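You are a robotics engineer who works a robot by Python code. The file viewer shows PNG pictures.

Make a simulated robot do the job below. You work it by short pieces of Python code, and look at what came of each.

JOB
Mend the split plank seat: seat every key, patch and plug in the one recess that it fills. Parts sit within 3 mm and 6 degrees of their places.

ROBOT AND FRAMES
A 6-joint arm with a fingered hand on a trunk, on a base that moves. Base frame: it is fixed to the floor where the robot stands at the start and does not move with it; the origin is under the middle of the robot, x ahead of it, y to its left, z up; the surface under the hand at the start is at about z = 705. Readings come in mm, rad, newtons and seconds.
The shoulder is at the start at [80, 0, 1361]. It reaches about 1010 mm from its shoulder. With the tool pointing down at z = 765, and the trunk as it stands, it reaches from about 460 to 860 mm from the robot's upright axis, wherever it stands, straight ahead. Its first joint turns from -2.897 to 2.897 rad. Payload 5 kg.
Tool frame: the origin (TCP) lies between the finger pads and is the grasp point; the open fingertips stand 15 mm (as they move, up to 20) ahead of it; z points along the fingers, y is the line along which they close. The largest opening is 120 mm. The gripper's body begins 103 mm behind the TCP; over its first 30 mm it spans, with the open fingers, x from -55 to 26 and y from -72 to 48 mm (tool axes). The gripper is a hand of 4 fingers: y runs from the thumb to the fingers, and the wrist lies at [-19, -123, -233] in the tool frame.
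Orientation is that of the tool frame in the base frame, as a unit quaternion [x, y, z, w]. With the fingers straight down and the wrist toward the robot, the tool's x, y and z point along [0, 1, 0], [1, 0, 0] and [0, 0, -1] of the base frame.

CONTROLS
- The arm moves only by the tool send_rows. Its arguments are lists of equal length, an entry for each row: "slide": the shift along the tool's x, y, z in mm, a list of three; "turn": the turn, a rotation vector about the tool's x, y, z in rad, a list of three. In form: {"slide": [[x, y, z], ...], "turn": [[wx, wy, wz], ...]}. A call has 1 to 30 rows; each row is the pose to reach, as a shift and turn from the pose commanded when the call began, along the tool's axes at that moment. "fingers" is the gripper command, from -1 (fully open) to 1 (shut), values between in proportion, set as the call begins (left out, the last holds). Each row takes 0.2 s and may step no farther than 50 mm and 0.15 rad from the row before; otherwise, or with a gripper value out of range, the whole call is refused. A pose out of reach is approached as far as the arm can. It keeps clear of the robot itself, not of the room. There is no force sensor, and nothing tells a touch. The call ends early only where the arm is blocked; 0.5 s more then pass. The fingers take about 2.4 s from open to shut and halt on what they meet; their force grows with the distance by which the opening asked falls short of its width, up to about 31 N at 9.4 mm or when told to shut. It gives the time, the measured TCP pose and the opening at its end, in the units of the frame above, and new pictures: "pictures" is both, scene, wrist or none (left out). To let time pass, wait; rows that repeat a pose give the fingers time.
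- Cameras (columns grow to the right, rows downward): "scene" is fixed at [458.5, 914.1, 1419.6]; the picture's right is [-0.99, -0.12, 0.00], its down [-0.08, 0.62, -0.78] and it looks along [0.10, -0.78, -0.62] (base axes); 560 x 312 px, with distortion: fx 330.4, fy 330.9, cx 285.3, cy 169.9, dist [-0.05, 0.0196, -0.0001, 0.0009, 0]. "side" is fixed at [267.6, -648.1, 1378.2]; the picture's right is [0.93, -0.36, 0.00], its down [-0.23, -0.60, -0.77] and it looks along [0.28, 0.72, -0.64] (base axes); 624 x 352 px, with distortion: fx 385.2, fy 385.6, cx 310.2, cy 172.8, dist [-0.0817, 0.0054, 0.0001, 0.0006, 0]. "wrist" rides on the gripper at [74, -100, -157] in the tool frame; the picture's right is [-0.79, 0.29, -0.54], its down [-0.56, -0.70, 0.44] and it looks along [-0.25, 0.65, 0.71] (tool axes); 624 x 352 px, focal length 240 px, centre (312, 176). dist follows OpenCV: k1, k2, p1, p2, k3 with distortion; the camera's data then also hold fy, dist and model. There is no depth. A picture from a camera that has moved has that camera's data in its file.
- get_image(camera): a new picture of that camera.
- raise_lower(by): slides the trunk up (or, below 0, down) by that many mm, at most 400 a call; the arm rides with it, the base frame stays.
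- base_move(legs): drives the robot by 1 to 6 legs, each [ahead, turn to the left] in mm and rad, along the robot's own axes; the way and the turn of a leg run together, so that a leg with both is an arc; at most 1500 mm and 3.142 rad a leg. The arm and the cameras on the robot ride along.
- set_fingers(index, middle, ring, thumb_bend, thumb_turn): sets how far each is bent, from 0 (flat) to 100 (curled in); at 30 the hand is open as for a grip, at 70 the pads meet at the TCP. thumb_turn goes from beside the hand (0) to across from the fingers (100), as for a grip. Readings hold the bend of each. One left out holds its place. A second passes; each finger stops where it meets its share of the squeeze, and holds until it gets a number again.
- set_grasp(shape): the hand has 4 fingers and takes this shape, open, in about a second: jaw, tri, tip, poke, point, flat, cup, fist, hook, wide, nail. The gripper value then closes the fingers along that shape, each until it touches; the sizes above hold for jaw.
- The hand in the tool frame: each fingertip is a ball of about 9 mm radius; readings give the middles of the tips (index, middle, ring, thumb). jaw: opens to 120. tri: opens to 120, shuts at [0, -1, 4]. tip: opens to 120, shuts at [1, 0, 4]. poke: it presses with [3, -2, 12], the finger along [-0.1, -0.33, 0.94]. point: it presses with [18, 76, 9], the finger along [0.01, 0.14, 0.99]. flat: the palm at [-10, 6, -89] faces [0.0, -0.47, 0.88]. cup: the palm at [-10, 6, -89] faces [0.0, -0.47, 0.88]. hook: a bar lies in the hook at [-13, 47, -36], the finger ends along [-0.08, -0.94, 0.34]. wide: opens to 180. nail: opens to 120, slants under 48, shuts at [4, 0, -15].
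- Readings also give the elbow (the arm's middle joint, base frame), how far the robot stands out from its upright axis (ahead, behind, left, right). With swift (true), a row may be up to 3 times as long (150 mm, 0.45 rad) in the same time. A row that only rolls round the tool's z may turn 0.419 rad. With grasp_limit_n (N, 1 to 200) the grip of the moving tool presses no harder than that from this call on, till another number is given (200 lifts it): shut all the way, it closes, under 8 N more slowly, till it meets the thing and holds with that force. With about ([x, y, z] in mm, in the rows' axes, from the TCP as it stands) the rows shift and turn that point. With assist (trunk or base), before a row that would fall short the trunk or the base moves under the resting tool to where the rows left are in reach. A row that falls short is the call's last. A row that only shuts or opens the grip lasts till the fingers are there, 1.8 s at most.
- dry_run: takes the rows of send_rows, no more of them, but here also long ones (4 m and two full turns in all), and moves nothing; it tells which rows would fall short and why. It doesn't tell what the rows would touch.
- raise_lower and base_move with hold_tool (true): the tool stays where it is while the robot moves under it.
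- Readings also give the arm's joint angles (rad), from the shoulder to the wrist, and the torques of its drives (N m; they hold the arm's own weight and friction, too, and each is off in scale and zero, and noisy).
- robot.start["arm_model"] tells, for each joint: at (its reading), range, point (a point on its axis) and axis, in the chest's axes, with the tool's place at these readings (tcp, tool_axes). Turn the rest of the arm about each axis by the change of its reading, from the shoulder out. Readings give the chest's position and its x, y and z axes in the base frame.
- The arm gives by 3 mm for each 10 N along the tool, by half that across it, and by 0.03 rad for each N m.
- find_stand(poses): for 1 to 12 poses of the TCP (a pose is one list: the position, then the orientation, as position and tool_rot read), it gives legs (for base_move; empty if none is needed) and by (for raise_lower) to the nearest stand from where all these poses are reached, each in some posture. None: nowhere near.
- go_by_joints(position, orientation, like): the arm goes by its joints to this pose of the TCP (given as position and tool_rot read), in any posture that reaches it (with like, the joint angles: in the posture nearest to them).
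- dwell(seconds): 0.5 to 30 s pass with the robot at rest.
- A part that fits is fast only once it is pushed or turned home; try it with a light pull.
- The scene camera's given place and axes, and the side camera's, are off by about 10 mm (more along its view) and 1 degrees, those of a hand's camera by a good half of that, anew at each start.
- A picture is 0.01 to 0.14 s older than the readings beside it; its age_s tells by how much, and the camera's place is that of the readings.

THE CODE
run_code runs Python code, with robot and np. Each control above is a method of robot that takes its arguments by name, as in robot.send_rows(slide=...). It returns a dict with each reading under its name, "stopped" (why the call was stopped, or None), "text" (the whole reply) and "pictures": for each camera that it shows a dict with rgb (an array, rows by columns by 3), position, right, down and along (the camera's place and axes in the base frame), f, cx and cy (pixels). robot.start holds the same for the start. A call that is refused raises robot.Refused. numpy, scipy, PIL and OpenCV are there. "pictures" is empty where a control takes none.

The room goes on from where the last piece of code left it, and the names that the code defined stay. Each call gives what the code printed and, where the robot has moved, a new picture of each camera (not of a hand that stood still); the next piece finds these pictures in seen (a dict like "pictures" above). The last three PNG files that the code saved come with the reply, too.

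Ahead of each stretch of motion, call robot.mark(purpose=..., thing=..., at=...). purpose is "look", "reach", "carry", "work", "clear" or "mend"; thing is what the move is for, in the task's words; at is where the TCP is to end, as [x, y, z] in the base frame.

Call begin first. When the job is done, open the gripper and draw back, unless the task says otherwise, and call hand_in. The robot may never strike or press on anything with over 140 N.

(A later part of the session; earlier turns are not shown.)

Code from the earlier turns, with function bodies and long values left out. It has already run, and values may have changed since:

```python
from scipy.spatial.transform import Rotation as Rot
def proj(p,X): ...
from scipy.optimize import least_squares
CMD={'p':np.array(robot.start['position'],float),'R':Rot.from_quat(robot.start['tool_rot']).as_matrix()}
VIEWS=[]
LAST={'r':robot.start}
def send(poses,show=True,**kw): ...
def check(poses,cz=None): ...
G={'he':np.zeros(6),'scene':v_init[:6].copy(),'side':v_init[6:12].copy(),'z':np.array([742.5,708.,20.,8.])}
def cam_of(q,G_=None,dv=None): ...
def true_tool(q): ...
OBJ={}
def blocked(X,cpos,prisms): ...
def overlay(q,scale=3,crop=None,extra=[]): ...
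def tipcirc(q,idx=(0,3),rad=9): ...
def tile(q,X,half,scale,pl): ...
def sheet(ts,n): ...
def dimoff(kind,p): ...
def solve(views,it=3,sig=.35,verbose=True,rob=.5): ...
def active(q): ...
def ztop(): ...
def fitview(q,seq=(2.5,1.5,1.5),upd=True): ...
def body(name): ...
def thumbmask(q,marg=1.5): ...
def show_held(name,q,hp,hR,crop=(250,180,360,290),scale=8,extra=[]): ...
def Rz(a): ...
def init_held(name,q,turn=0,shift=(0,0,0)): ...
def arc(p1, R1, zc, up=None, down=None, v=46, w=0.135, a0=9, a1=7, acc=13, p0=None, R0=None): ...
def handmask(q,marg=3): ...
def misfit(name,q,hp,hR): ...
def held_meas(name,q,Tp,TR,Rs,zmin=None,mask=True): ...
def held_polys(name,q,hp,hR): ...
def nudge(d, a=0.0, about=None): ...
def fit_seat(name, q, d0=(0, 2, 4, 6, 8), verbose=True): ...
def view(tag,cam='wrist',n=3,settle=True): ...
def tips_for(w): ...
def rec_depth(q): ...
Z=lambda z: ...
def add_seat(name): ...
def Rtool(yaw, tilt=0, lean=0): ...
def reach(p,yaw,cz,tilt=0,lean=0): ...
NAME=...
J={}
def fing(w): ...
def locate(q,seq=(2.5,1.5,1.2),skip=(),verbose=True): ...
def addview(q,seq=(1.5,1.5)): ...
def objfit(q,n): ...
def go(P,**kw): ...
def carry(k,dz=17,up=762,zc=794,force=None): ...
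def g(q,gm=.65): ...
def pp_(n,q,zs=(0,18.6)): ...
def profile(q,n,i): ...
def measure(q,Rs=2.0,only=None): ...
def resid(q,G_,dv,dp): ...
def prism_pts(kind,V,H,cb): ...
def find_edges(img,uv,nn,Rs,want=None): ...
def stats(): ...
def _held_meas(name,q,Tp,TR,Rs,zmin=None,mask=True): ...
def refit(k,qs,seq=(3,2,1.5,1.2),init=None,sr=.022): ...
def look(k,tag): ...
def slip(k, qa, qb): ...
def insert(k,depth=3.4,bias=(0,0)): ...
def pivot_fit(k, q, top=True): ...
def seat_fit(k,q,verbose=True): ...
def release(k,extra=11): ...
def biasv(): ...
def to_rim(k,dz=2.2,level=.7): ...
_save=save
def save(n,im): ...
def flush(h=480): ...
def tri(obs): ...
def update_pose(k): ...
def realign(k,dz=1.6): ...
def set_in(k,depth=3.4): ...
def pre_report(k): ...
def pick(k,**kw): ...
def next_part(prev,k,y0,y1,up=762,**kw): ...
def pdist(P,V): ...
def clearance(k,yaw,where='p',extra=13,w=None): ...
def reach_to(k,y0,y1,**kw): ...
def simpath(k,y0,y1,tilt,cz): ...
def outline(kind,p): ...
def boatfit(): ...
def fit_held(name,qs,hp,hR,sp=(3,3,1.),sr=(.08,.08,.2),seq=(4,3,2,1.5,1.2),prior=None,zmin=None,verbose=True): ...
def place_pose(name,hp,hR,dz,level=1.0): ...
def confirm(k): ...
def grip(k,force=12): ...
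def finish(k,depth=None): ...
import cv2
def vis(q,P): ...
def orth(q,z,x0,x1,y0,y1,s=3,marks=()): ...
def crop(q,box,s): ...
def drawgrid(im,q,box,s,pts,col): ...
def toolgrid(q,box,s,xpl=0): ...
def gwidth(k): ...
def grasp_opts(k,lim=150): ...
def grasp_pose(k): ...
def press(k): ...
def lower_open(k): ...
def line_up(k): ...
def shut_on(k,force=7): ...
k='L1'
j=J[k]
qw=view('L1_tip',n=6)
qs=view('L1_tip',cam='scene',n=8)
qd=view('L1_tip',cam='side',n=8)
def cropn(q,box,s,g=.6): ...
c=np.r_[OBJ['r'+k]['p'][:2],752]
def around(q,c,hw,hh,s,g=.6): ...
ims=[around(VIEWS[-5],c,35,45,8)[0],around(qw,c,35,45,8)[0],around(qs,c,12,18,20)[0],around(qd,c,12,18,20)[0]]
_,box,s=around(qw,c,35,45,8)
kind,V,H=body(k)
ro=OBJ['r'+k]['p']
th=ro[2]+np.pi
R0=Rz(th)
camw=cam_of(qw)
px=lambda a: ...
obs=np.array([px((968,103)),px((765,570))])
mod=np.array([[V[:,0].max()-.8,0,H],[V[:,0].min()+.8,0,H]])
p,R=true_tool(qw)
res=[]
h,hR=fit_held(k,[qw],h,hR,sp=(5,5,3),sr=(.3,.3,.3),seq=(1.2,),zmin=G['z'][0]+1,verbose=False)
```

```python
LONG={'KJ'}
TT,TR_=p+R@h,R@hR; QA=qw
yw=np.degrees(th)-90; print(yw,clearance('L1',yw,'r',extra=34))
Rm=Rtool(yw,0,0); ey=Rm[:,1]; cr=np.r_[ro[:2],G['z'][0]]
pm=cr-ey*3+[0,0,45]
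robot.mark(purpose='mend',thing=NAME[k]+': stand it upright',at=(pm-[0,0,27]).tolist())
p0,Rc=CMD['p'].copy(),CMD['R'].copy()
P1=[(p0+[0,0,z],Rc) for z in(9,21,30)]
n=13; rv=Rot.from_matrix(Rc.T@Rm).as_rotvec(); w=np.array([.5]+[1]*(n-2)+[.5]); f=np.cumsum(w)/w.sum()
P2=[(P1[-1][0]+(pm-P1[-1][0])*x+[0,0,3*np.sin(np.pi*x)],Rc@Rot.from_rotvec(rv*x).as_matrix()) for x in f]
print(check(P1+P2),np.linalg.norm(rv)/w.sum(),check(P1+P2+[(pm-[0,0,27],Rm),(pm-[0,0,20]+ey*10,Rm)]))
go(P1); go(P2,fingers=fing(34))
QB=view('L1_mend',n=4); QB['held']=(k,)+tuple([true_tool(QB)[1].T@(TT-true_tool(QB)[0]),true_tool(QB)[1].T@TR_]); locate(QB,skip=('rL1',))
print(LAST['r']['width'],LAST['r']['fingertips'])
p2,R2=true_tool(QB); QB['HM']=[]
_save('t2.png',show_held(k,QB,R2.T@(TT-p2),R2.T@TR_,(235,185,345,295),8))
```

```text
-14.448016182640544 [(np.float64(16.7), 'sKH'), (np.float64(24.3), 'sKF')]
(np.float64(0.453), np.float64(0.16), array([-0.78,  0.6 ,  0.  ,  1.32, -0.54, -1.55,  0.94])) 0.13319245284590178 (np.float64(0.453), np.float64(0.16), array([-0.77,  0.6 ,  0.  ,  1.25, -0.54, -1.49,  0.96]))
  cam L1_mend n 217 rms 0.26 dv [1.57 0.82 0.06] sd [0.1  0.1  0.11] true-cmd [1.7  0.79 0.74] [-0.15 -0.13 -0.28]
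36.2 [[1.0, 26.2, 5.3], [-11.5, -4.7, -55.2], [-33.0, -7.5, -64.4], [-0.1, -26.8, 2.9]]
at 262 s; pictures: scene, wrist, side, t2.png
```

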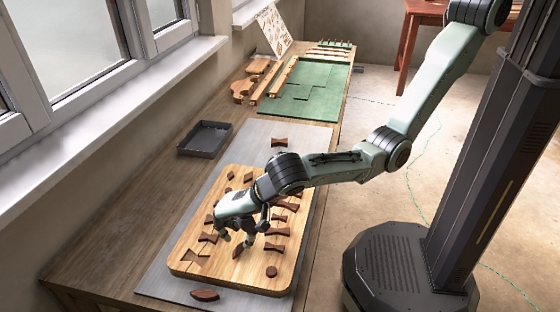

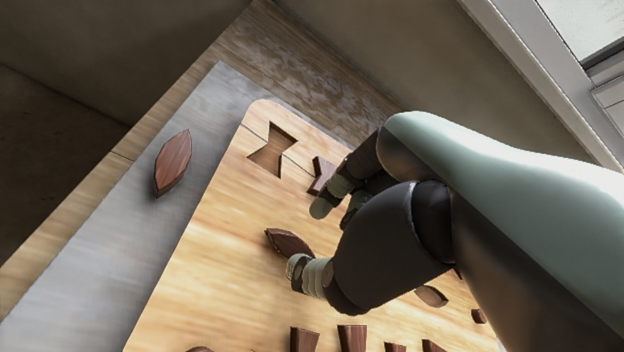

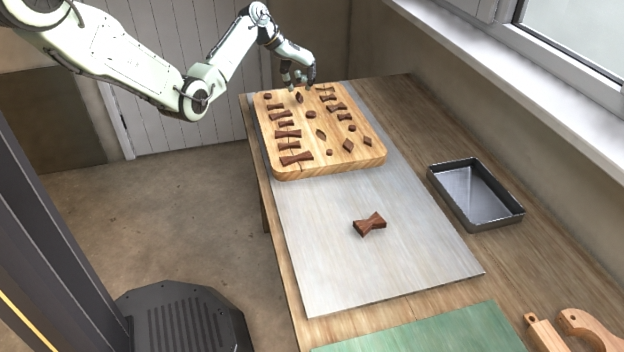

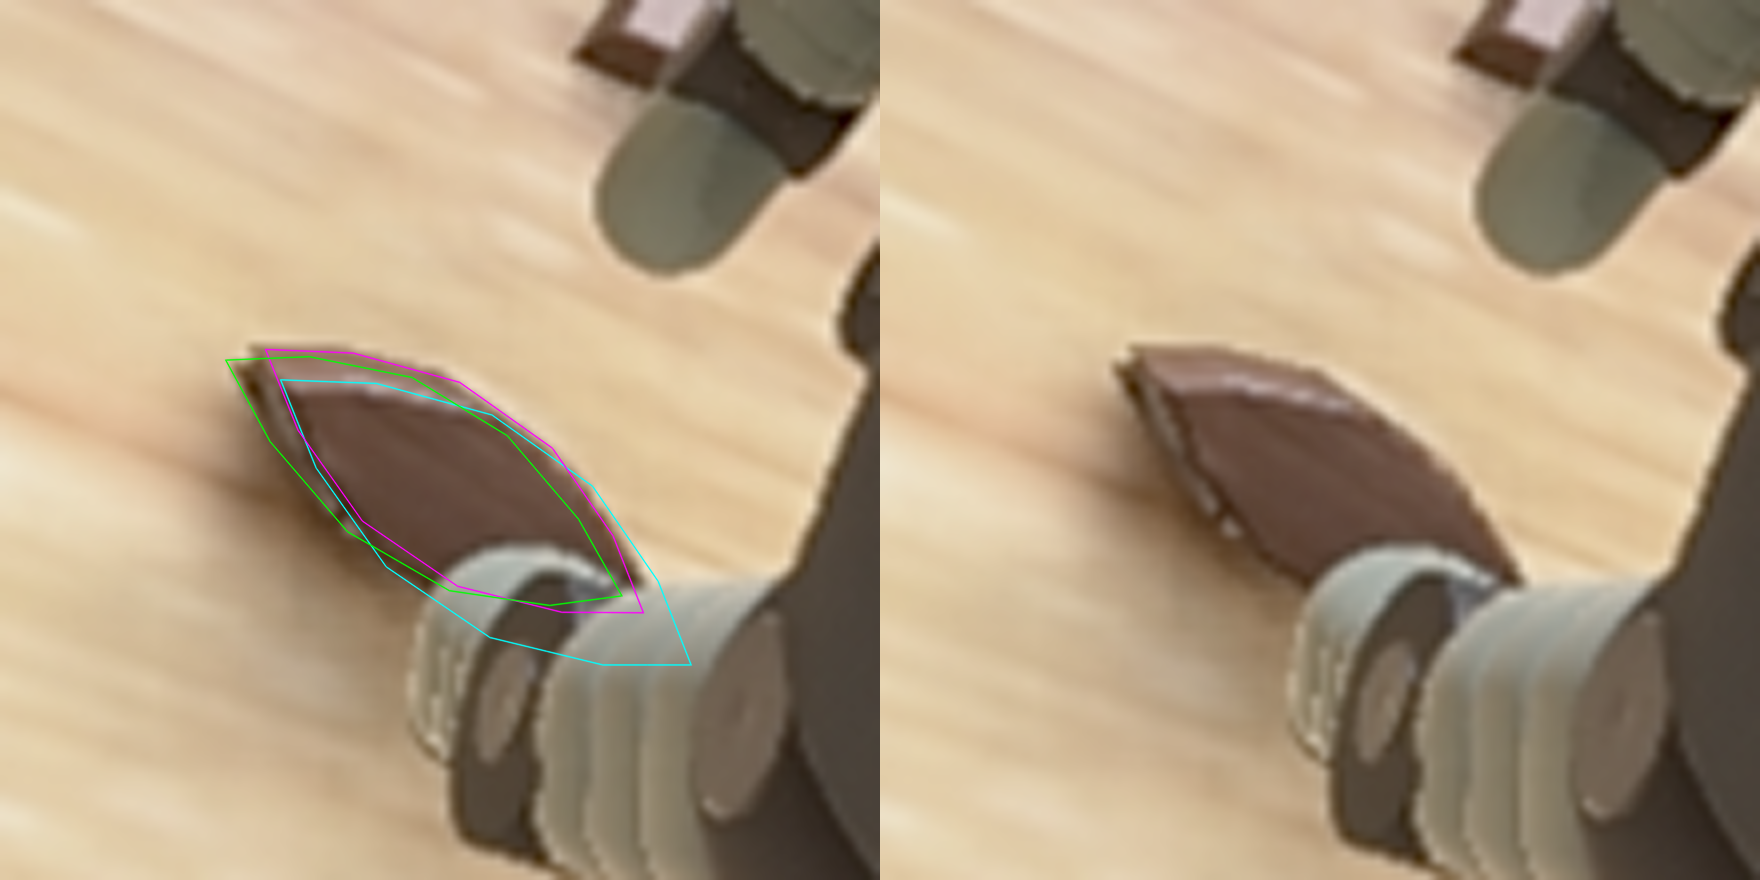

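```python
def fit_world(k,qs,T,Rr,seq=(3,2,1.5,1.2,1.2),sp=3,sr=.2,zmin=None):
    T0,Rp=T.copy(),Rr.copy(); cams=[cam_of(q) for q in qs]
    for Rs in seq:
        Ms=[_held_meas(k,q,T,Rr,Rs,zmin) for q in qs]
        def rs(x,raw=False):
            t=T+x[:3]; Q=Rot.from_rotvec(x[3:]).as_matrix()@Rr; out=[]
            for M,c in zip(Ms,cams):
                e=((proj(c,M[:,:3]@Q.T+t)-M[:,3:5])*M[:,5:7]).sum(1); out.append(e if raw else M[:,7]*np.sign(e)*np.sqrt(np.log1p((e/(.3*Rs))**2))*.3*Rs/.4)
            return out if raw else np.r_[np.concatenate(out),(t-T0)/sp,Rot.from_matrix(Q@Rp.T).as_rotvec()/sr]
        s=least_squares(rs,np.zeros(6),x_scale=[1,1,1,.03,.03,.03]); e=np.concatenate(rs(s.x,True)); T=T+s.x[:3]; Rr=Rot.from_rotvec(s.x[3:]).as_matrix()@Rr
    for q,M in zip(qs,Ms): q['HM']=M
    return T,Rr,len(e),np.median(abs(e))*1.48
def rel(T,Rr): return (R0.T@(T-cr)).round(1),np.degrees(Rot.from_matrix(R0.T@Rr).as_euler('xyz')).round(1)
def showw(k,q,T,Rr,box,s):
    p,R=true_tool(q); im=show_held(k,q,R.T@(T-p),R.T@Rr,box,s); return im[:,:im.shape[1]//2]
ray=(TT-cam_of(QA)['position']); ray/=-ray[2]
for d in (0,1.5,3):
    T,Rr,n,e=fit_world(k,[QA,QB],TT+ray*d,TR_,zmin=G['z'][0]-.5); print(rel(T,Rr),n,round(e,2))
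TT,TR_=T,Rr
for nm,b in dict(near_top=[0,9.5,H],far_top=[0,-9.5,H],tipA=[27.8,0,0],tipB=[-27.8,0,0],near_bot=[0,9.5,0]).items(): print(nm,(R0.T@(TT+TR_@np.array(b)-cr)).round(1))
print(R0[:,1],ey)
_save('t2.png',np.hstack([showw(k,QA,TT,TR_,(255,190,345,285),8),showw(k,QB,TT,TR_,(250,195,340,290),8)]))
```

```text
(array([-1.6, -1. ,  2. ]), array([-31.8,   1.8,  -5.1])) 175 0.23
(array([-1.6, -1. ,  1.9]), array([-31.8,   1.7,  -5. ])) 176 0.23
(array([-1.5, -1. ,  1.9]), array([-31.8,   1.6,  -5. ])) 175 0.22
near_top [ 0.4 17.  13.2]
far_top [-0.8  0.9 23.2]
tipA [26.1 -3.5  1.1]
tipB [-29.2   1.4   2.7]
near_bot [-1.   7.  -3.1]
[-0.968  0.25   0.   ] [ 0.968 -0.25   0.   ]
at 262 s; pictures: t2.png
```

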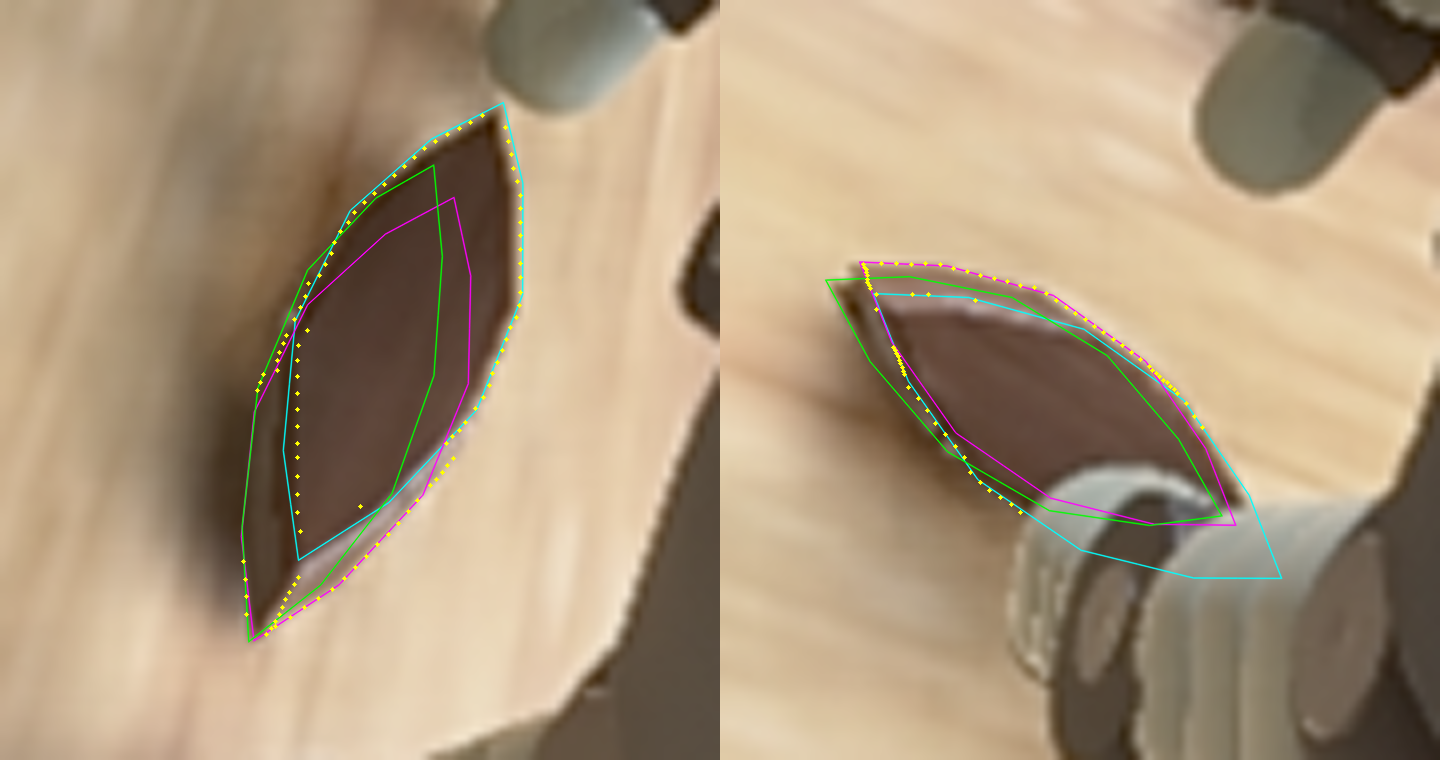

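```python
def thumb_at(q):
    p,R=true_tool(q); return R0.T@(p+R@np.array([0,-26.9,3.1])-cr)
off=true_tool(QB)[0]-CMD['p']; print(off,thumb_at(QB))
tgt=lambda y,z,x=0.: (cr+R0@np.array([x,y,z])-Rm@np.array([0,-26.9,3.1])-off,Rm)
go([tgt(29.5,38),tgt(29.5,26),tgt(29,17.5),tgt(28.5,14.5)])
q1=view('L1_m1',n=2); q1['held']=(k,true_tool(q1)[1].T@(TT-true_tool(q1)[0]),true_tool(q1)[1].T@TR_); locate(q1,skip=('rL1',)); print('thumb',thumb_at(q1).round(1),LAST['r']['fingertips'])
off=true_tool(q1)[0]-CMD['p']
T1,R1,n,e=fit_world(k,[q1],TT,TR_,seq=(2,1.5,1.2),sp=1,sr=.05,zmin=G['z'][0]-.5); print(rel(T1,R1),n,round(e,2))
ims=[showw(k,q1,TT,TR_,(250,185,350,295),7)]
if abs(thumb_at(q1)[1]-28.5)<2 and np.linalg.norm(T1-TT)<1.5:
    go([tgt(25.3,14.5),tgt(23,17),tgt(20.7,19.3),tgt(18.7,20.6)])
    q2=view('L1_m2',n=4); q2['held']=(k,true_tool(q2)[1].T@(cr-true_tool(q2)[0]),true_tool(q2)[1].T@R0); locate(q2,skip=('rL1',)); print('thumb',thumb_at(q2).round(1),LAST['r']['fingertips'])
    q2['HM']=[]; ims.append(showw(k,q2,cr+R0@[-1.5,-1,0],R0@Rz(np.radians(-5)),(250,185,350,295),7))
_save('t2.png',np.hstack(ims))
```

```text
[1.697 0.791 0.744] [ 1.317 28.445 42.568]
  cam L1_m1 n 207 rms 0.23 dv [0.05 0.34 0.25] sd [0.08 0.07 0.08] true-cmd [ 2.21  1.11 -0.23] [-0.34 -0.11 -0.15]
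thumb [ 0.5 28.1 13.4] [[1.0, 26.2, 5.3], [-11.5, -4.7, -55.2], [-33.0, -7.5, -64.4], [-0.1, -26.8, 2.9]]
(array([-1.4, -0.9,  1.3]), array([-30. ,   2.3,  -6.5])) 67 0.25
  cam L1_m2 n 177 rms 0.17 dv [ 0.82 -0.63  0.45] sd [0.09 0.08 0.11] true-cmd [1.81 1.07 0.29] [-0.28 -0.07 -0.1 ]
thumb [-0.1 19.1 21.1] [[1.0, 26.2, 5.3], [-11.5, -4.7, -55.2], [-33.0, -7.5, -64.4], [-0.2, -28.2, 2.7]]
at 264 s; pictures: scene, wrist, side, t2.png
```

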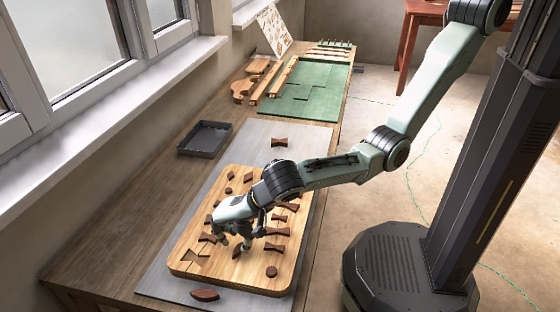

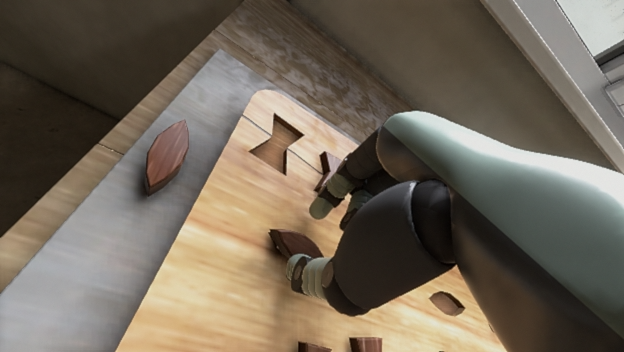

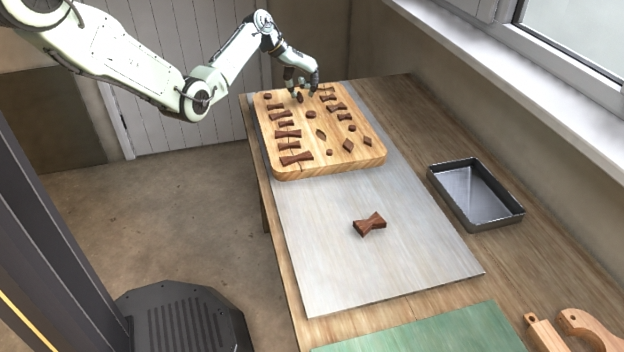

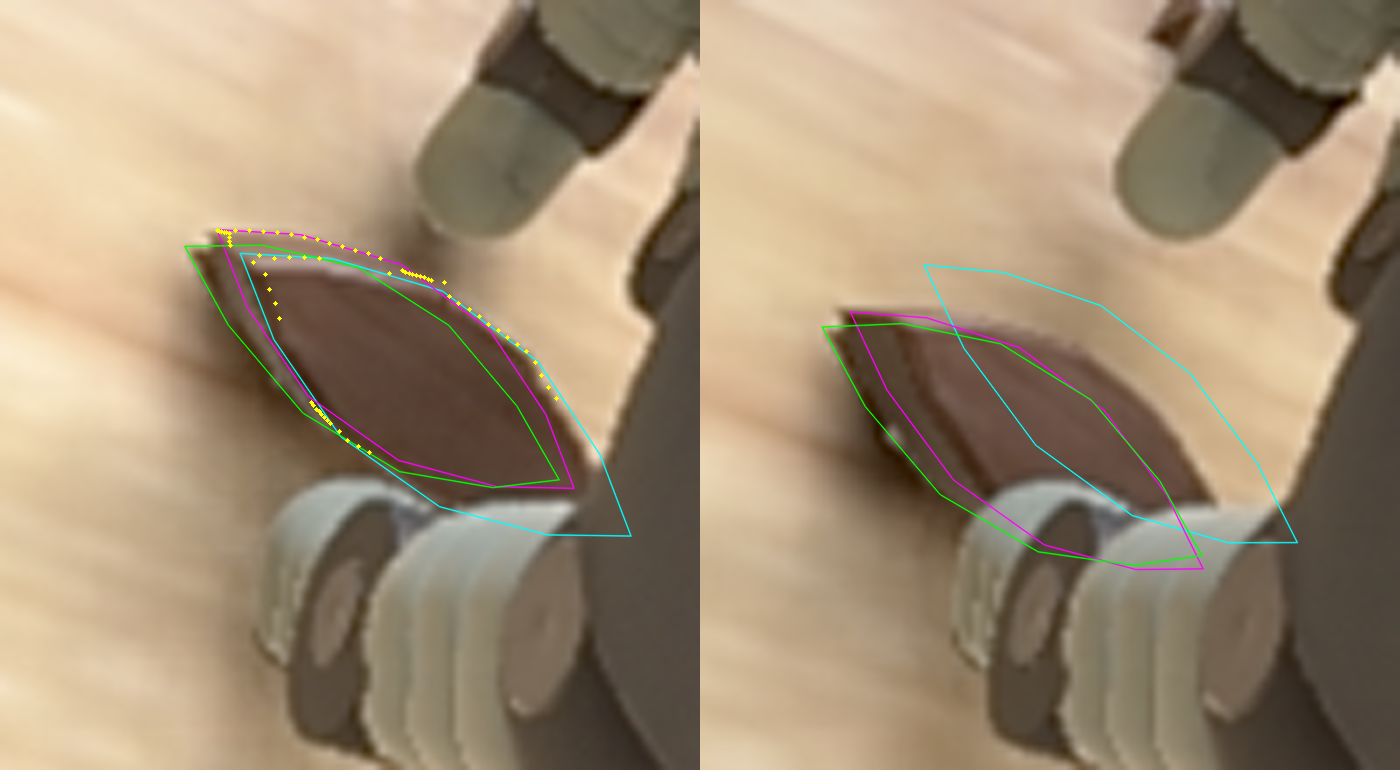

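```python
def multi(k,qs,rolls=(-25,-18,-10,-3),zs=(-2,0,1),yaws=(-5,),y0=-1.):
    res=[]
    for roll in rolls:
      for z in zs:
       for yaw in yaws:
        T,Rr,n,e=fit_world(k,qs,cr+R0@[-1,y0,z],R0@Rot.from_euler('xyz',[roll,0,yaw],degrees=True).as_matrix(),sp=1.5,sr=.15,zmin=G['z'][0]-.5)
        sc=0
        for q in qs:
            M=q['HM']; ee=((proj(cam_of(q),M[:,:3]@Rr.T+T)-M[:,3:5])*M[:,5:7]).sum(1); sc+=(M[:,7]*np.exp(-.5*(ee/.4)**2)).sum()
        res.append((sc,T,Rr,n,e))
    res.sort(key=lambda r:-r[0])
    for r in res[:5]: print(round(r[0],1),*rel(r[1],r[2]),r[3],round(r[4],2))
    return fit_world(k,qs,res[0][1],res[0][2],seq=(1.2,),sp=1,sr=.05,zmin=G['z'][0]-.5)[:2]
T2,R2=multi(k,[q2])
for nm,b in dict(near_top=[0,9.5,H],far_top=[0,-9.5,H],tipA=[27.8,0,0],tipB=[-27.8,0,0],near_bot=[0,9.5,0]).items(): print(nm,(R0.T@(T2+R2@np.array(b)-cr)).round(1))
qd=view('L1_m2',cam='side',n=8); qs=view('L1_m2',cam='scene',n=8)
_save('t2.png',np.hstack([showw(k,q2,T2,R2,(250,205,350,295),8),around(qd,c,15,18,20)[0],around(qs,c,12,18,20)[0]]))
```

```text
36.3 [ 1.8 -0.6 -0.2] [-17.6  -7.4  -2.3] 62 0.26
35.4 [ 1.6 -1.1 -1. ] [-17.8  -7.3  -2.2] 59 0.25
33.6 [ 0.8 -0.  -0.1] [-16.4  -4.4  -4.5] 51 0.18
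33.6 [ 0.8 -0.2 -0.7] [-15.9  -4.7  -4.3] 49 0.14
33.5 [ 0.8 -0.2 -0.7] [-15.8  -4.7  -4.3] 49 0.14
near_top [ 0.3 14.2 14.8]
far_top [-1.1 -3.8 20.6]
tipA [29.5 -1.7  3.6]
tipB [-25.5   0.1  -4.3]
near_bot [ 2.7  8.2 -3.2]
at 264 s; pictures: t2.png
```

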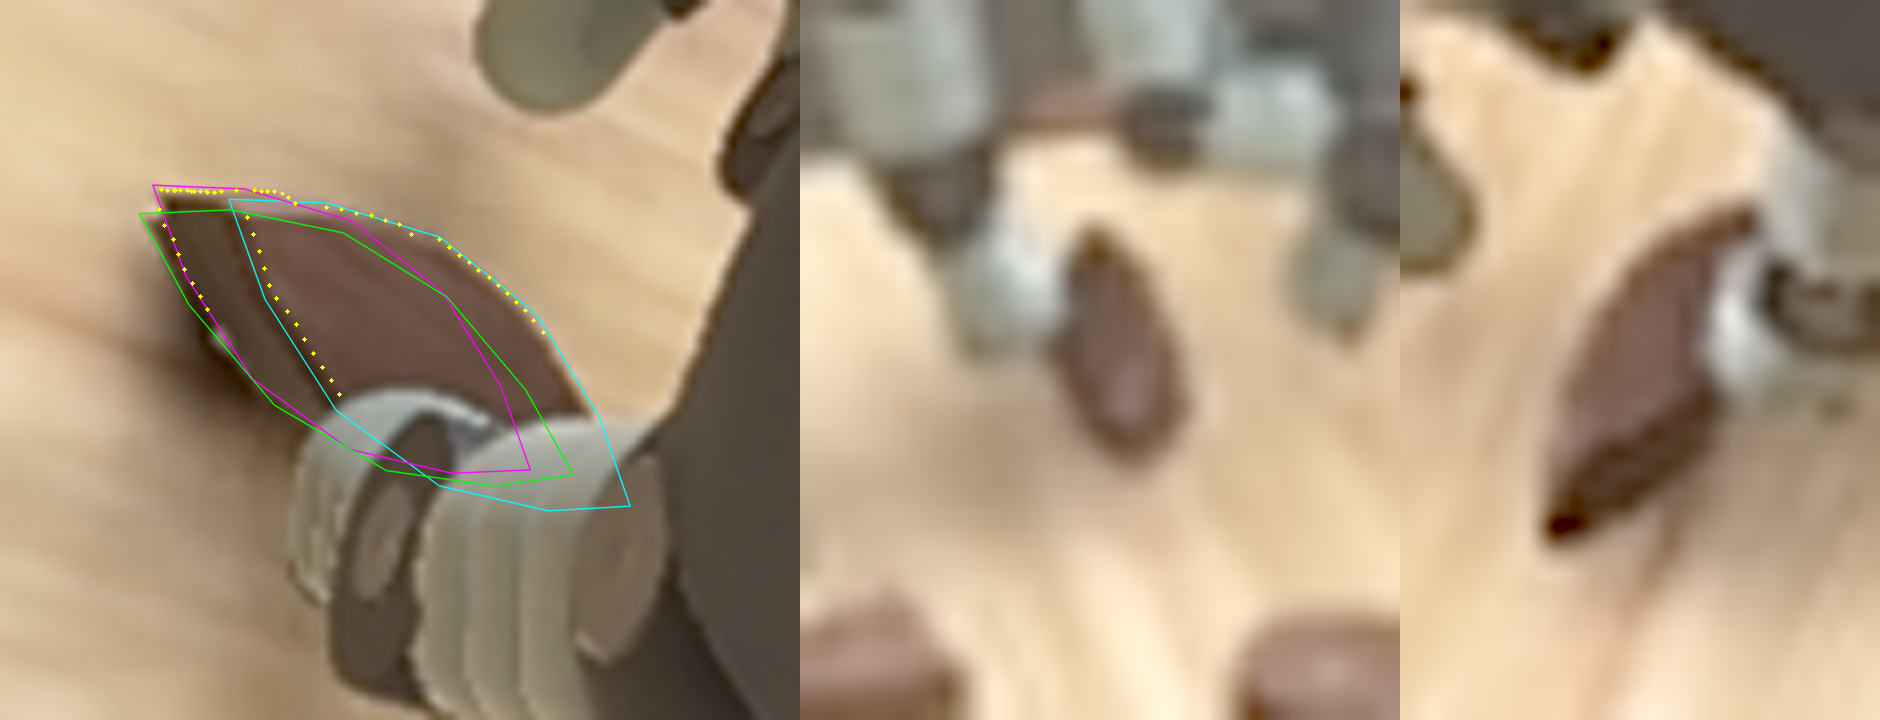

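```python
go([tgt(16.6,22.0),tgt(14.5,23.2),tgt(12.6,23.8)])
q3=view('L1_m3',n=4); q3['held']=(k,true_tool(q3)[1].T@(cr-true_tool(q3)[0]),true_tool(q3)[1].T@R0); locate(q3,skip=('rL1',)); print('thumb',thumb_at(q3).round(1),LAST['r']['fingertips'])
T3,R3=multi(k,[q3],rolls=(-15,-7,0),zs=(-8,-4,0),yaws=(-5,0))
for nm,b in dict(near_top=[0,9.5,H],far_top=[0,-9.5,H],tipA=[27.8,0,0],tipB=[-27.8,0,0],near_bot=[0,9.5,0]).items(): print(nm,(R0.T@(T3+R3@np.array(b)-cr)).round(1))
qd=view('L1_m3',cam='side',n=8); qs=view('L1_m3',cam='scene',n=8)
_save('t2.png',np.hstack([showw(k,q3,T3,R3,(250,205,350,295),8),around(qd,c,15,18,20)[0],around(qs,c,12,18,20)[0]]))
```

```text
cam L1_m3 n 156 rms 0.16 dv [1.26 0.88 0.08] sd [0.1  0.11 0.15] true-cmd [1.95 1.29 0.37] [-0.34 -0.01 -0.19]
thumb [ 0.2 12.9 24.4] [[1.0, 26.2, 5.3], [-11.5, -4.7, -55.2], [-33.0, -7.5, -64.4], [-0.5, -30.3, 4.0]]
42.6 [ 1.6 -1.3 -0.6] [-7.5 -5.7 -2.3] 56 0.18
42.5 [ 1.6 -1.3 -0.6] [-7.5 -5.7 -2.3] 56 0.18
39.9 [2.3 0.8 0.3] [-1.7 -3.8 -1. ] 62 0.33
39.8 [2.2 0.7 0.2] [-1.4 -3.6 -1. ] 62 0.33
39.7 [2.2 0.7 0.2] [-1.4 -3.5 -1.1] 61 0.31
near_top [ 0.2 10.6 17. ]
far_top [-0.7 -8.2 19.4]
tipA [29.3 -2.4  2.4]
tipB [-25.9  -0.3  -3.7]
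near_bot [ 2.2  8.1 -1.9]
at 265 s; pictures: scene, wrist, side, t2.png
```

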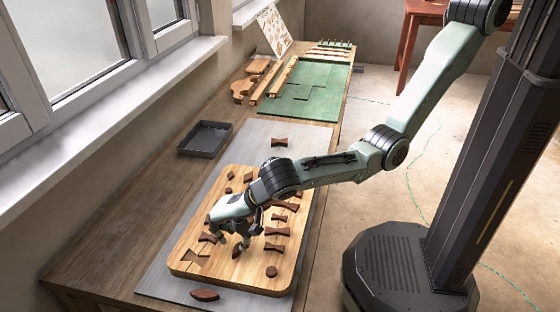

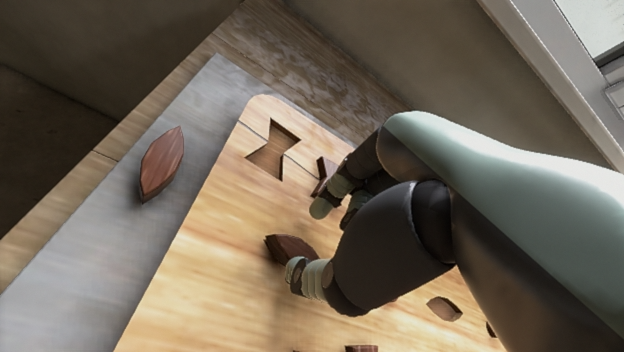

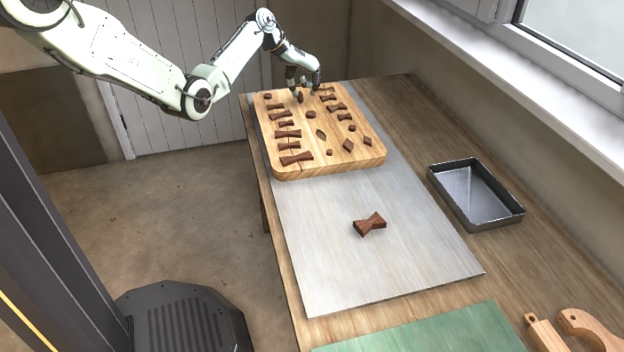

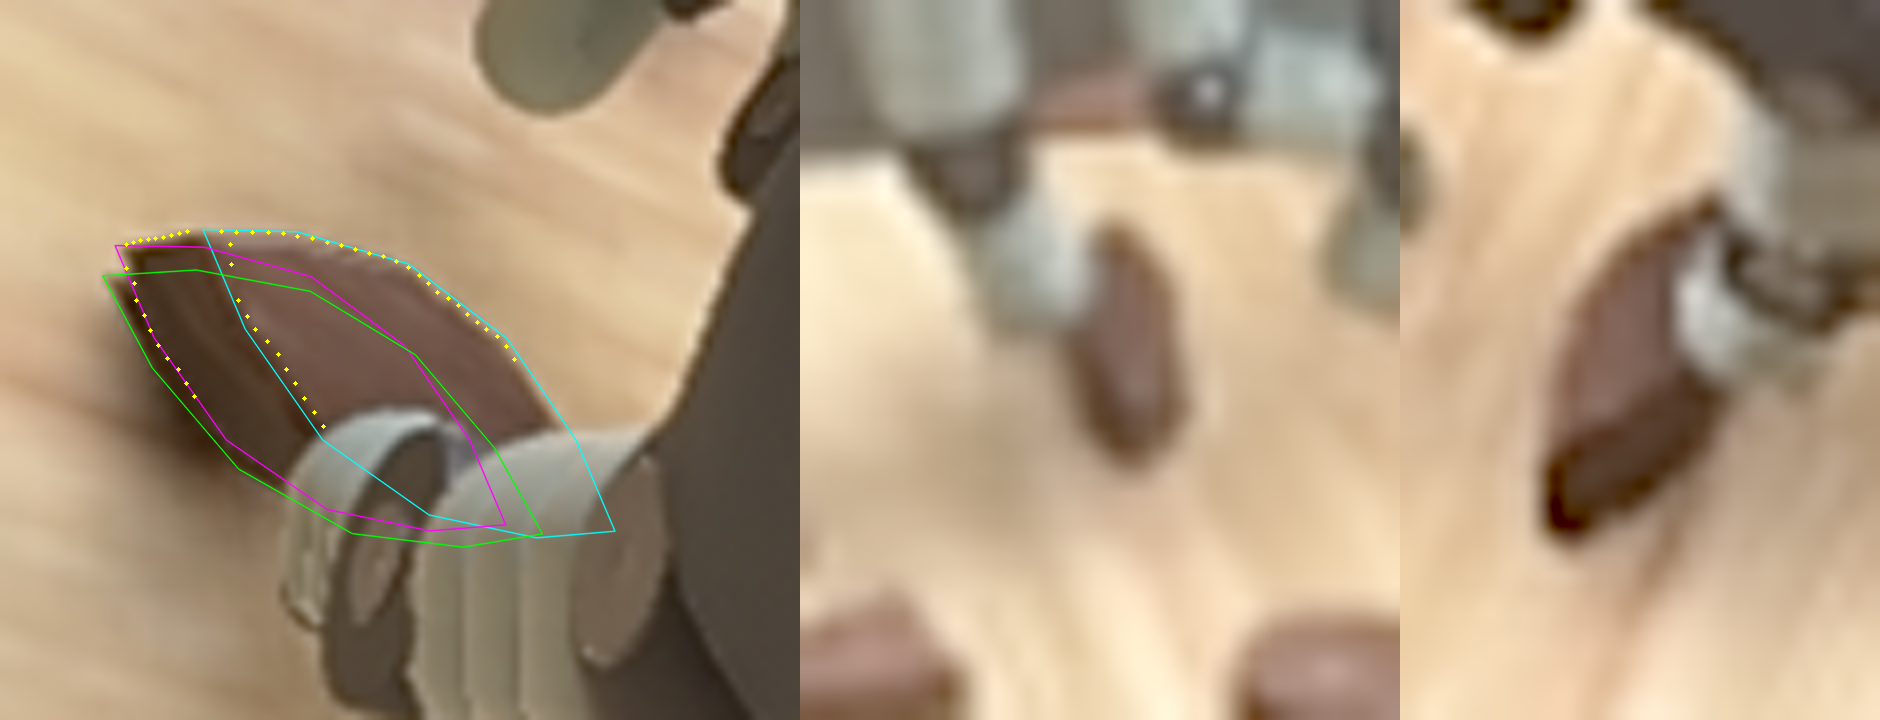

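```python
robot.mark(purpose='mend',thing=NAME[k]+': pinch it across to set it in anew',at=tgt(29,15)[0].tolist())
go([tgt(17,24.5),tgt(23,23.5),tgt(28,19),tgt(29,15.2)])
q4=view('L1_m4',n=4); q4['held']=(k,true_tool(q4)[1].T@(T3-true_tool(q4)[0]),true_tool(q4)[1].T@R3); locate(q4,skip=('rL1',)); print('thumb',thumb_at(q4).round(1),LAST['r']['fingertips'])
T4,R4=multi(k,[q4],rolls=(-30,-20,-10,0),zs=(-8,-4,0),yaws=(-4,0))
for nm,b in dict(near_top=[0,9.5,H],far_top=[0,-9.5,H],tipA=[27.8,0,0],tipB=[-27.8,0,0],near_bot=[0,9.5,0]).items(): print(nm,(R0.T@(T4+R4@np.array(b)-cr)).round(1))
qd=view('L1_m4',cam='side',n=8); qs=view('L1_m4',cam='scene',n=8)
_save('t2.png',np.hstack([showw(k,q4,T4,R4,(250,190,350,280),8),around(qd,c,15,18,20)[0],around(qs,c,12,18,20)[0]]))
```

```text
cam L1_m4 n 213 rms 0.22 dv [ 0.45  0.09 -0.09] sd [0.09 0.07 0.08] true-cmd [ 2.29  0.15 -0.09] [-0.32 -0.14 -0.16]
thumb [-0.9 28.7 15.2] [[1.0, 26.2, 5.3], [-11.5, -4.7, -55.2], [-33.0, -7.5, -64.4], [-0.2, -27.7, 3.4]]
42.3 [ 1.8 -0.1 -1.6] [-15.3  -8.5   0.5] 78 0.28
39.2 [-1.1 -4.  -5.8] [-19.5  -6.5  -1.6] 60 0.17
38.7 [-0.2 -2.5 -3.6] [-19.4  -7.1  -1.6] 60 0.23
38.3 [-0.1 -2.5 -3.6] [-19.2  -7.1  -1.7] 60 0.2
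37.0 [ 2.8 -0.1 -0.4] [-17.6  -8.4   0.4] 67 0.39
near_top [ 0.1 14.3 14.3]
far_top [-0.6 -3.9 19.7]
tipA [30.1  0.   3.3]
tipB [-24.8  -0.6  -5.4]
near_bot [ 3.   8.8 -3.8]
at 266 s; pictures: scene, wrist, side, t2.png
```

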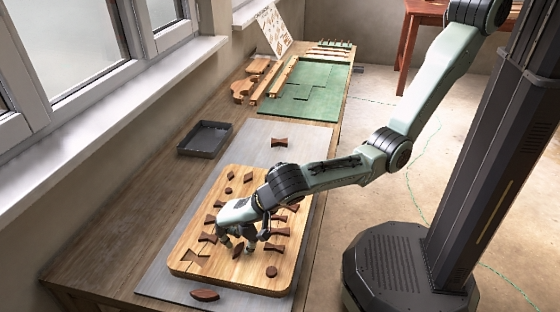

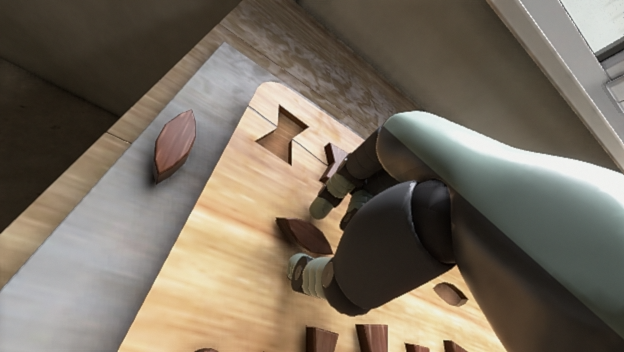

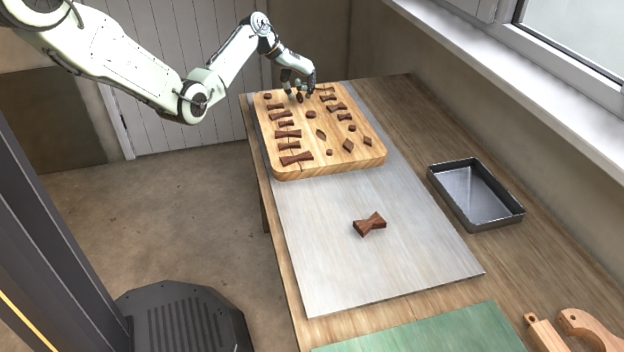

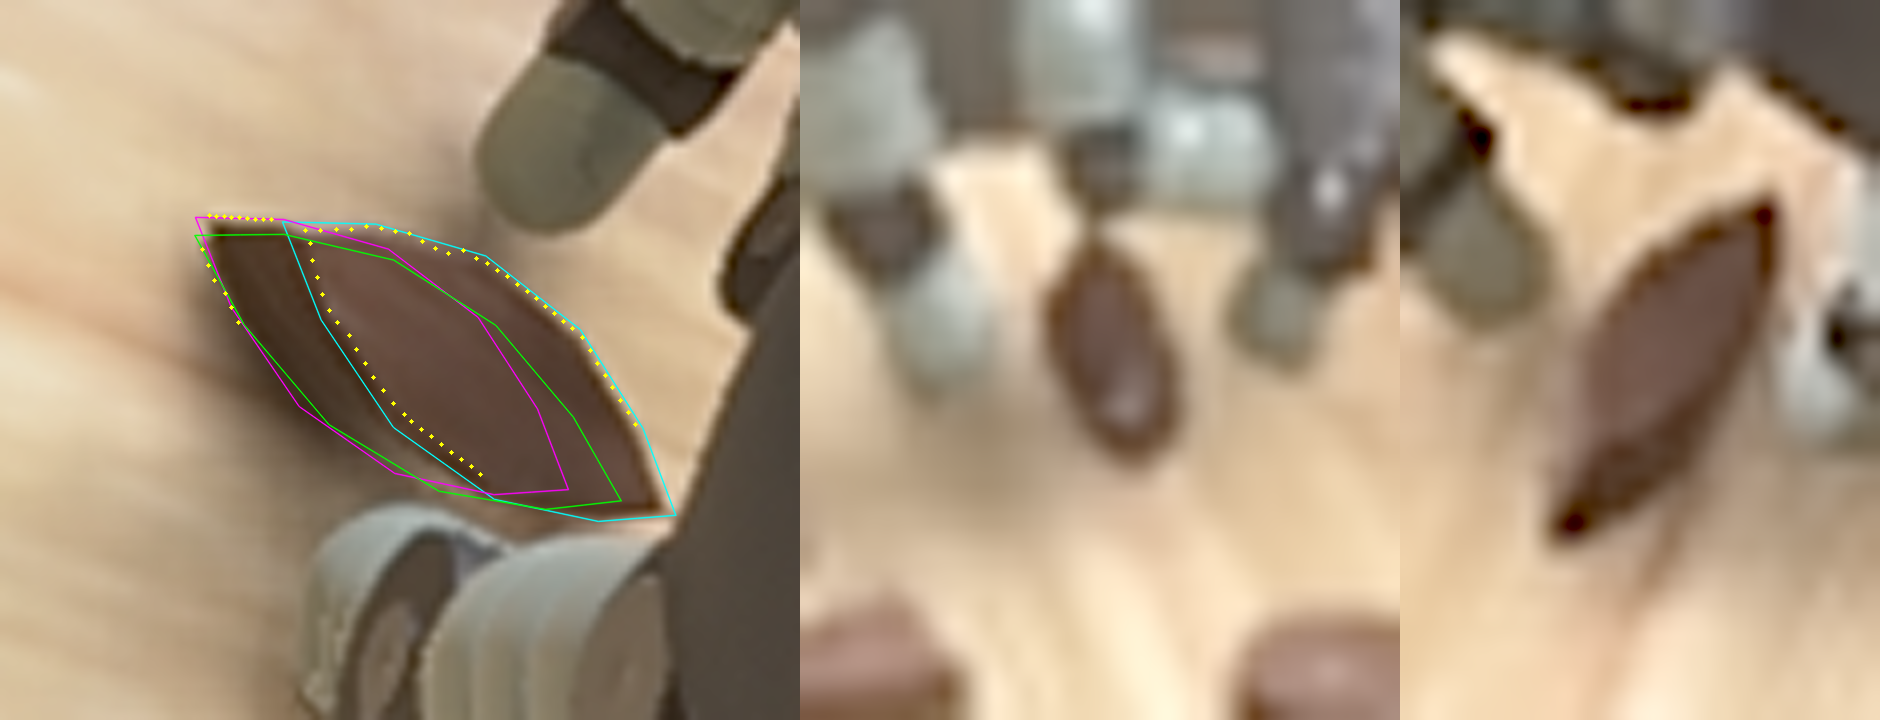

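```python
off=true_tool(q4)[0]-CMD['p']; Rl=Rtool(yw,0,-12); print('lean check',(Rl@[0,-1,0]).round(2))
pl=cr+R0@np.array([-.3,4.9,16.4])-Rl@np.array([.5,-1.4,3.9])-off
def blend(p1,R1,fs,bump=0):
    p0,Rc=CMD['p'].copy(),CMD['R'].copy(); rv=Rot.from_matrix(Rc.T@R1).as_rotvec()
    return [(p0+(p1-p0)*x+[0,0,bump*np.sin(np.pi*x)],Rc@Rot.from_rotvec(rv*x).as_matrix()) for x in fs]
go(blend(pl,Rl,(.25,.6,.88,1),1.5),fingers=fing(26))
q5=view('L1_m5',n=3); q5['held']=(k,true_tool(q5)[1].T@(T4-true_tool(q5)[0]),true_tool(q5)[1].T@R4); locate(q5,skip=('rL1',))
p5,R5=true_tool(q5); tp=np.array(LAST['r']['fingertips']); print(LAST['r']['width'],[(R0.T@(p5+R5@tp[i]-cr)).round(1) for i in(0,3)])
T5,Rr5,n,e=fit_world(k,[q4,q5],T4,R4,seq=(2,1.5,1.2),sp=1,sr=.05,zmin=G['z'][0]-.5); print(rel(T5,Rr5),n,round(e,2))
qd=view('L1_m5',cam='side',n=8); qs=view('L1_m5',cam='scene',n=8)
_save('t2.png',np.hstack([showw(k,q5,T5,Rr5,(250,190,350,280),8),around(qd,c,15,18,20)[0],around(qs,c,12,18,20)[0]]))
```

```text
lean check [-0.95  0.24 -0.21]
  cam L1_m5 n 215 rms 0.25 dv [ 0.09 -2.1  -0.16] sd [0.09 0.06 0.08] true-cmd [2.46 1.99 0.02] [ 0.08 -0.01 -0.12]
31.6 [array([  2.4, -19.3,  22.2]), array([ 0.7, 25.4, 14.1])]
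(array([ 2.3, -0.4, -1.5]), array([-16.2,  -8.2,   0.5])) 131 0.23
at 267 s; pictures: scene, wrist, side, t2.png
```

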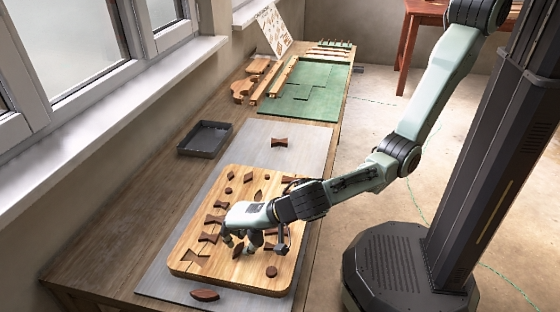

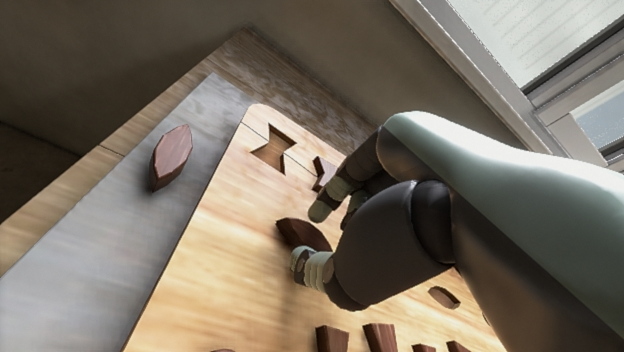

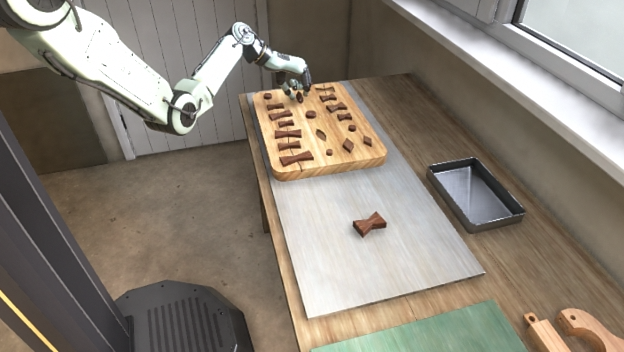

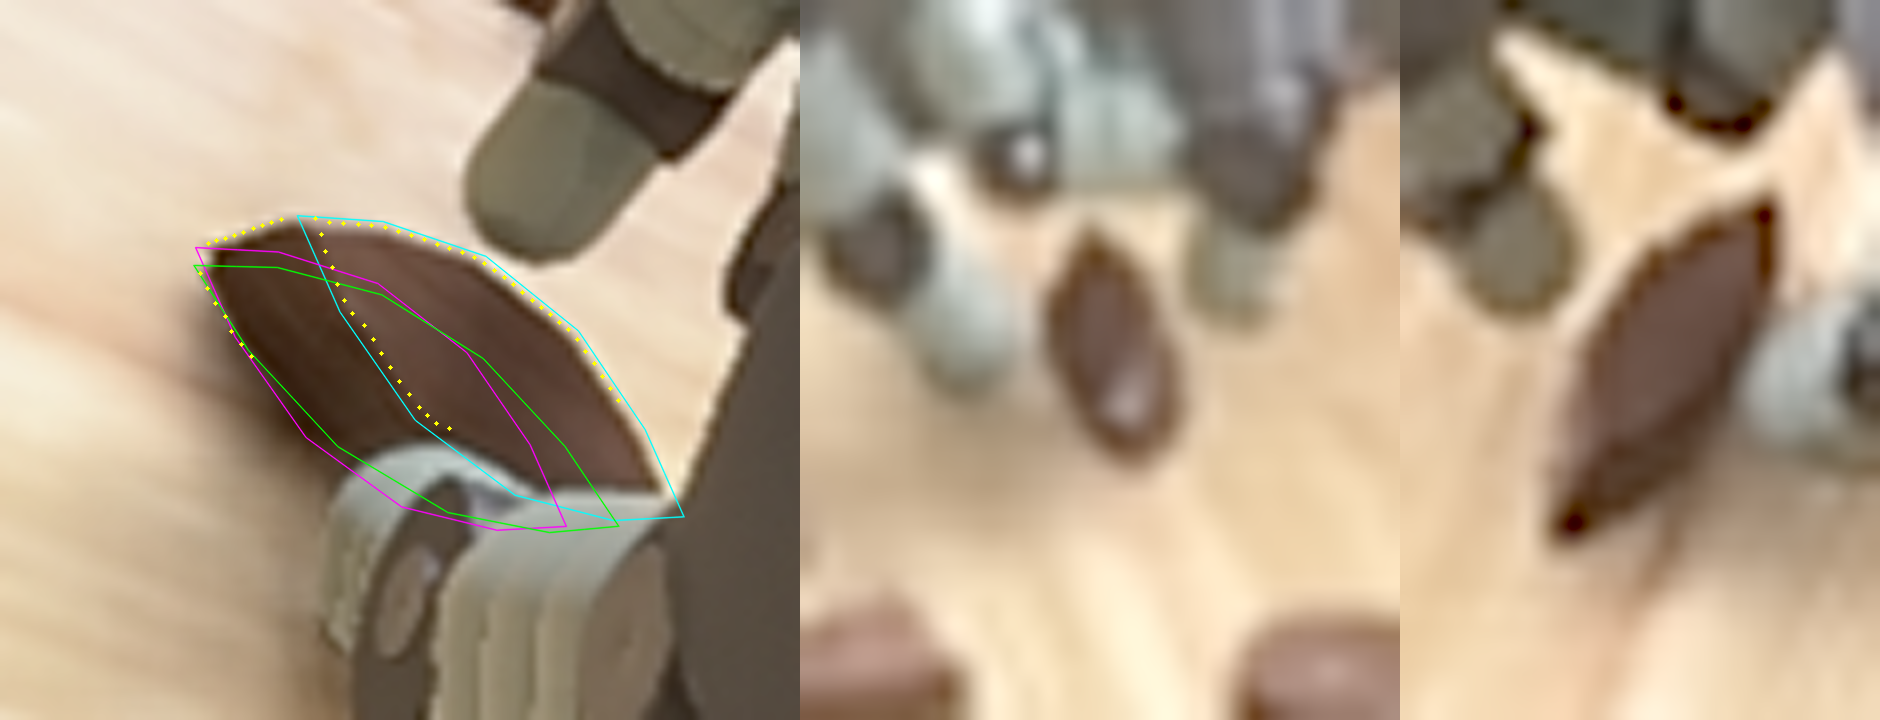

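```python
print(tp)
e=R0@np.array([-1.0,1.0,-1.6]); go([nudge(e)])
q6=view('L1_m6',n=2); q6['held']=(k,true_tool(q6)[1].T@(T5-true_tool(q6)[0]),true_tool(q6)[1].T@Rr5); locate(q6,skip=('rL1',))
p6,R6=true_tool(q6); tp=np.array(LAST['r']['fingertips']); print(LAST['r']['width'],[(R0.T@(p6+R6@tp[i]-cr)).round(1) for i in(0,3)])
r=send([nudge([0,0,0])],fingers=1,grasp_limit_n=12,show=False)
q7=view('L1_shut2',n=3); z0,Rh=R6.T@(T5-p6),R6.T@Rr5; q7['held']=(k,z0,Rh); locate(q7,skip=('rL1',))
p7,R7=true_tool(q7); tp=np.array(LAST['r']['fingertips']); print(LAST['r']['width'],tp[[0,3]],[(R0.T@(p7+R7@tp[i]-cr)).round(1) for i in(0,3)])
T7,Rr7,n,e=fit_world(k,[q7],T5,Rr5,seq=(2.5,2,1.5,1.2),sp=1,sr=.08,zmin=G['z'][0]-.5); print(rel(T7,Rr7),n,round(e,2))
qd=view('L1_m7',cam='side',n=8); qs=view('L1_m7',cam='scene',n=8)
_save('t2.png',np.hstack([showw(k,q7,T7,Rr7,(250,190,350,280),8),around(qd,c,15,18,20)[0],around(qs,c,12,18,20)[0]]))
```

```text
[[  1.4  23.7   3.4]
 [-11.5  -3.6 -56.4]
 [-33.1  -7.4 -65.3]
 [ -0.4 -21.7   2.1]]
  cam L1_m6 n 220 rms 0.23 dv [ 0.94 -1.1   0.52] sd [0.08 0.06 0.09] true-cmd [2.63 0.91 2.06] [ 0.18 -0.07 -0.12]
26.1 [array([  0.3, -19.2,  21.3]), array([-1.3, 26. , 14.5])]
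  cam L1_shut2 n 221 rms 0.2 dv [0.29 0.49 0.19] sd [0.08 0.06 0.09] true-cmd [2.62 0.71 1.71] [ 0.13 -0.07 -0.2 ]
12.5 [[  2.4  15.9   5.7]
 [  0.1 -16.2   2.3]] [array([  1.2, -11.6,  18.5]), array([-1. , 20.5, 15.1])]
(array([ 2.1, -0.1, -1.3]), array([-19.6,  -7.3,   0.6])) 54 0.28
at 269 s; pictures: scene, wrist, side, t2.png
```

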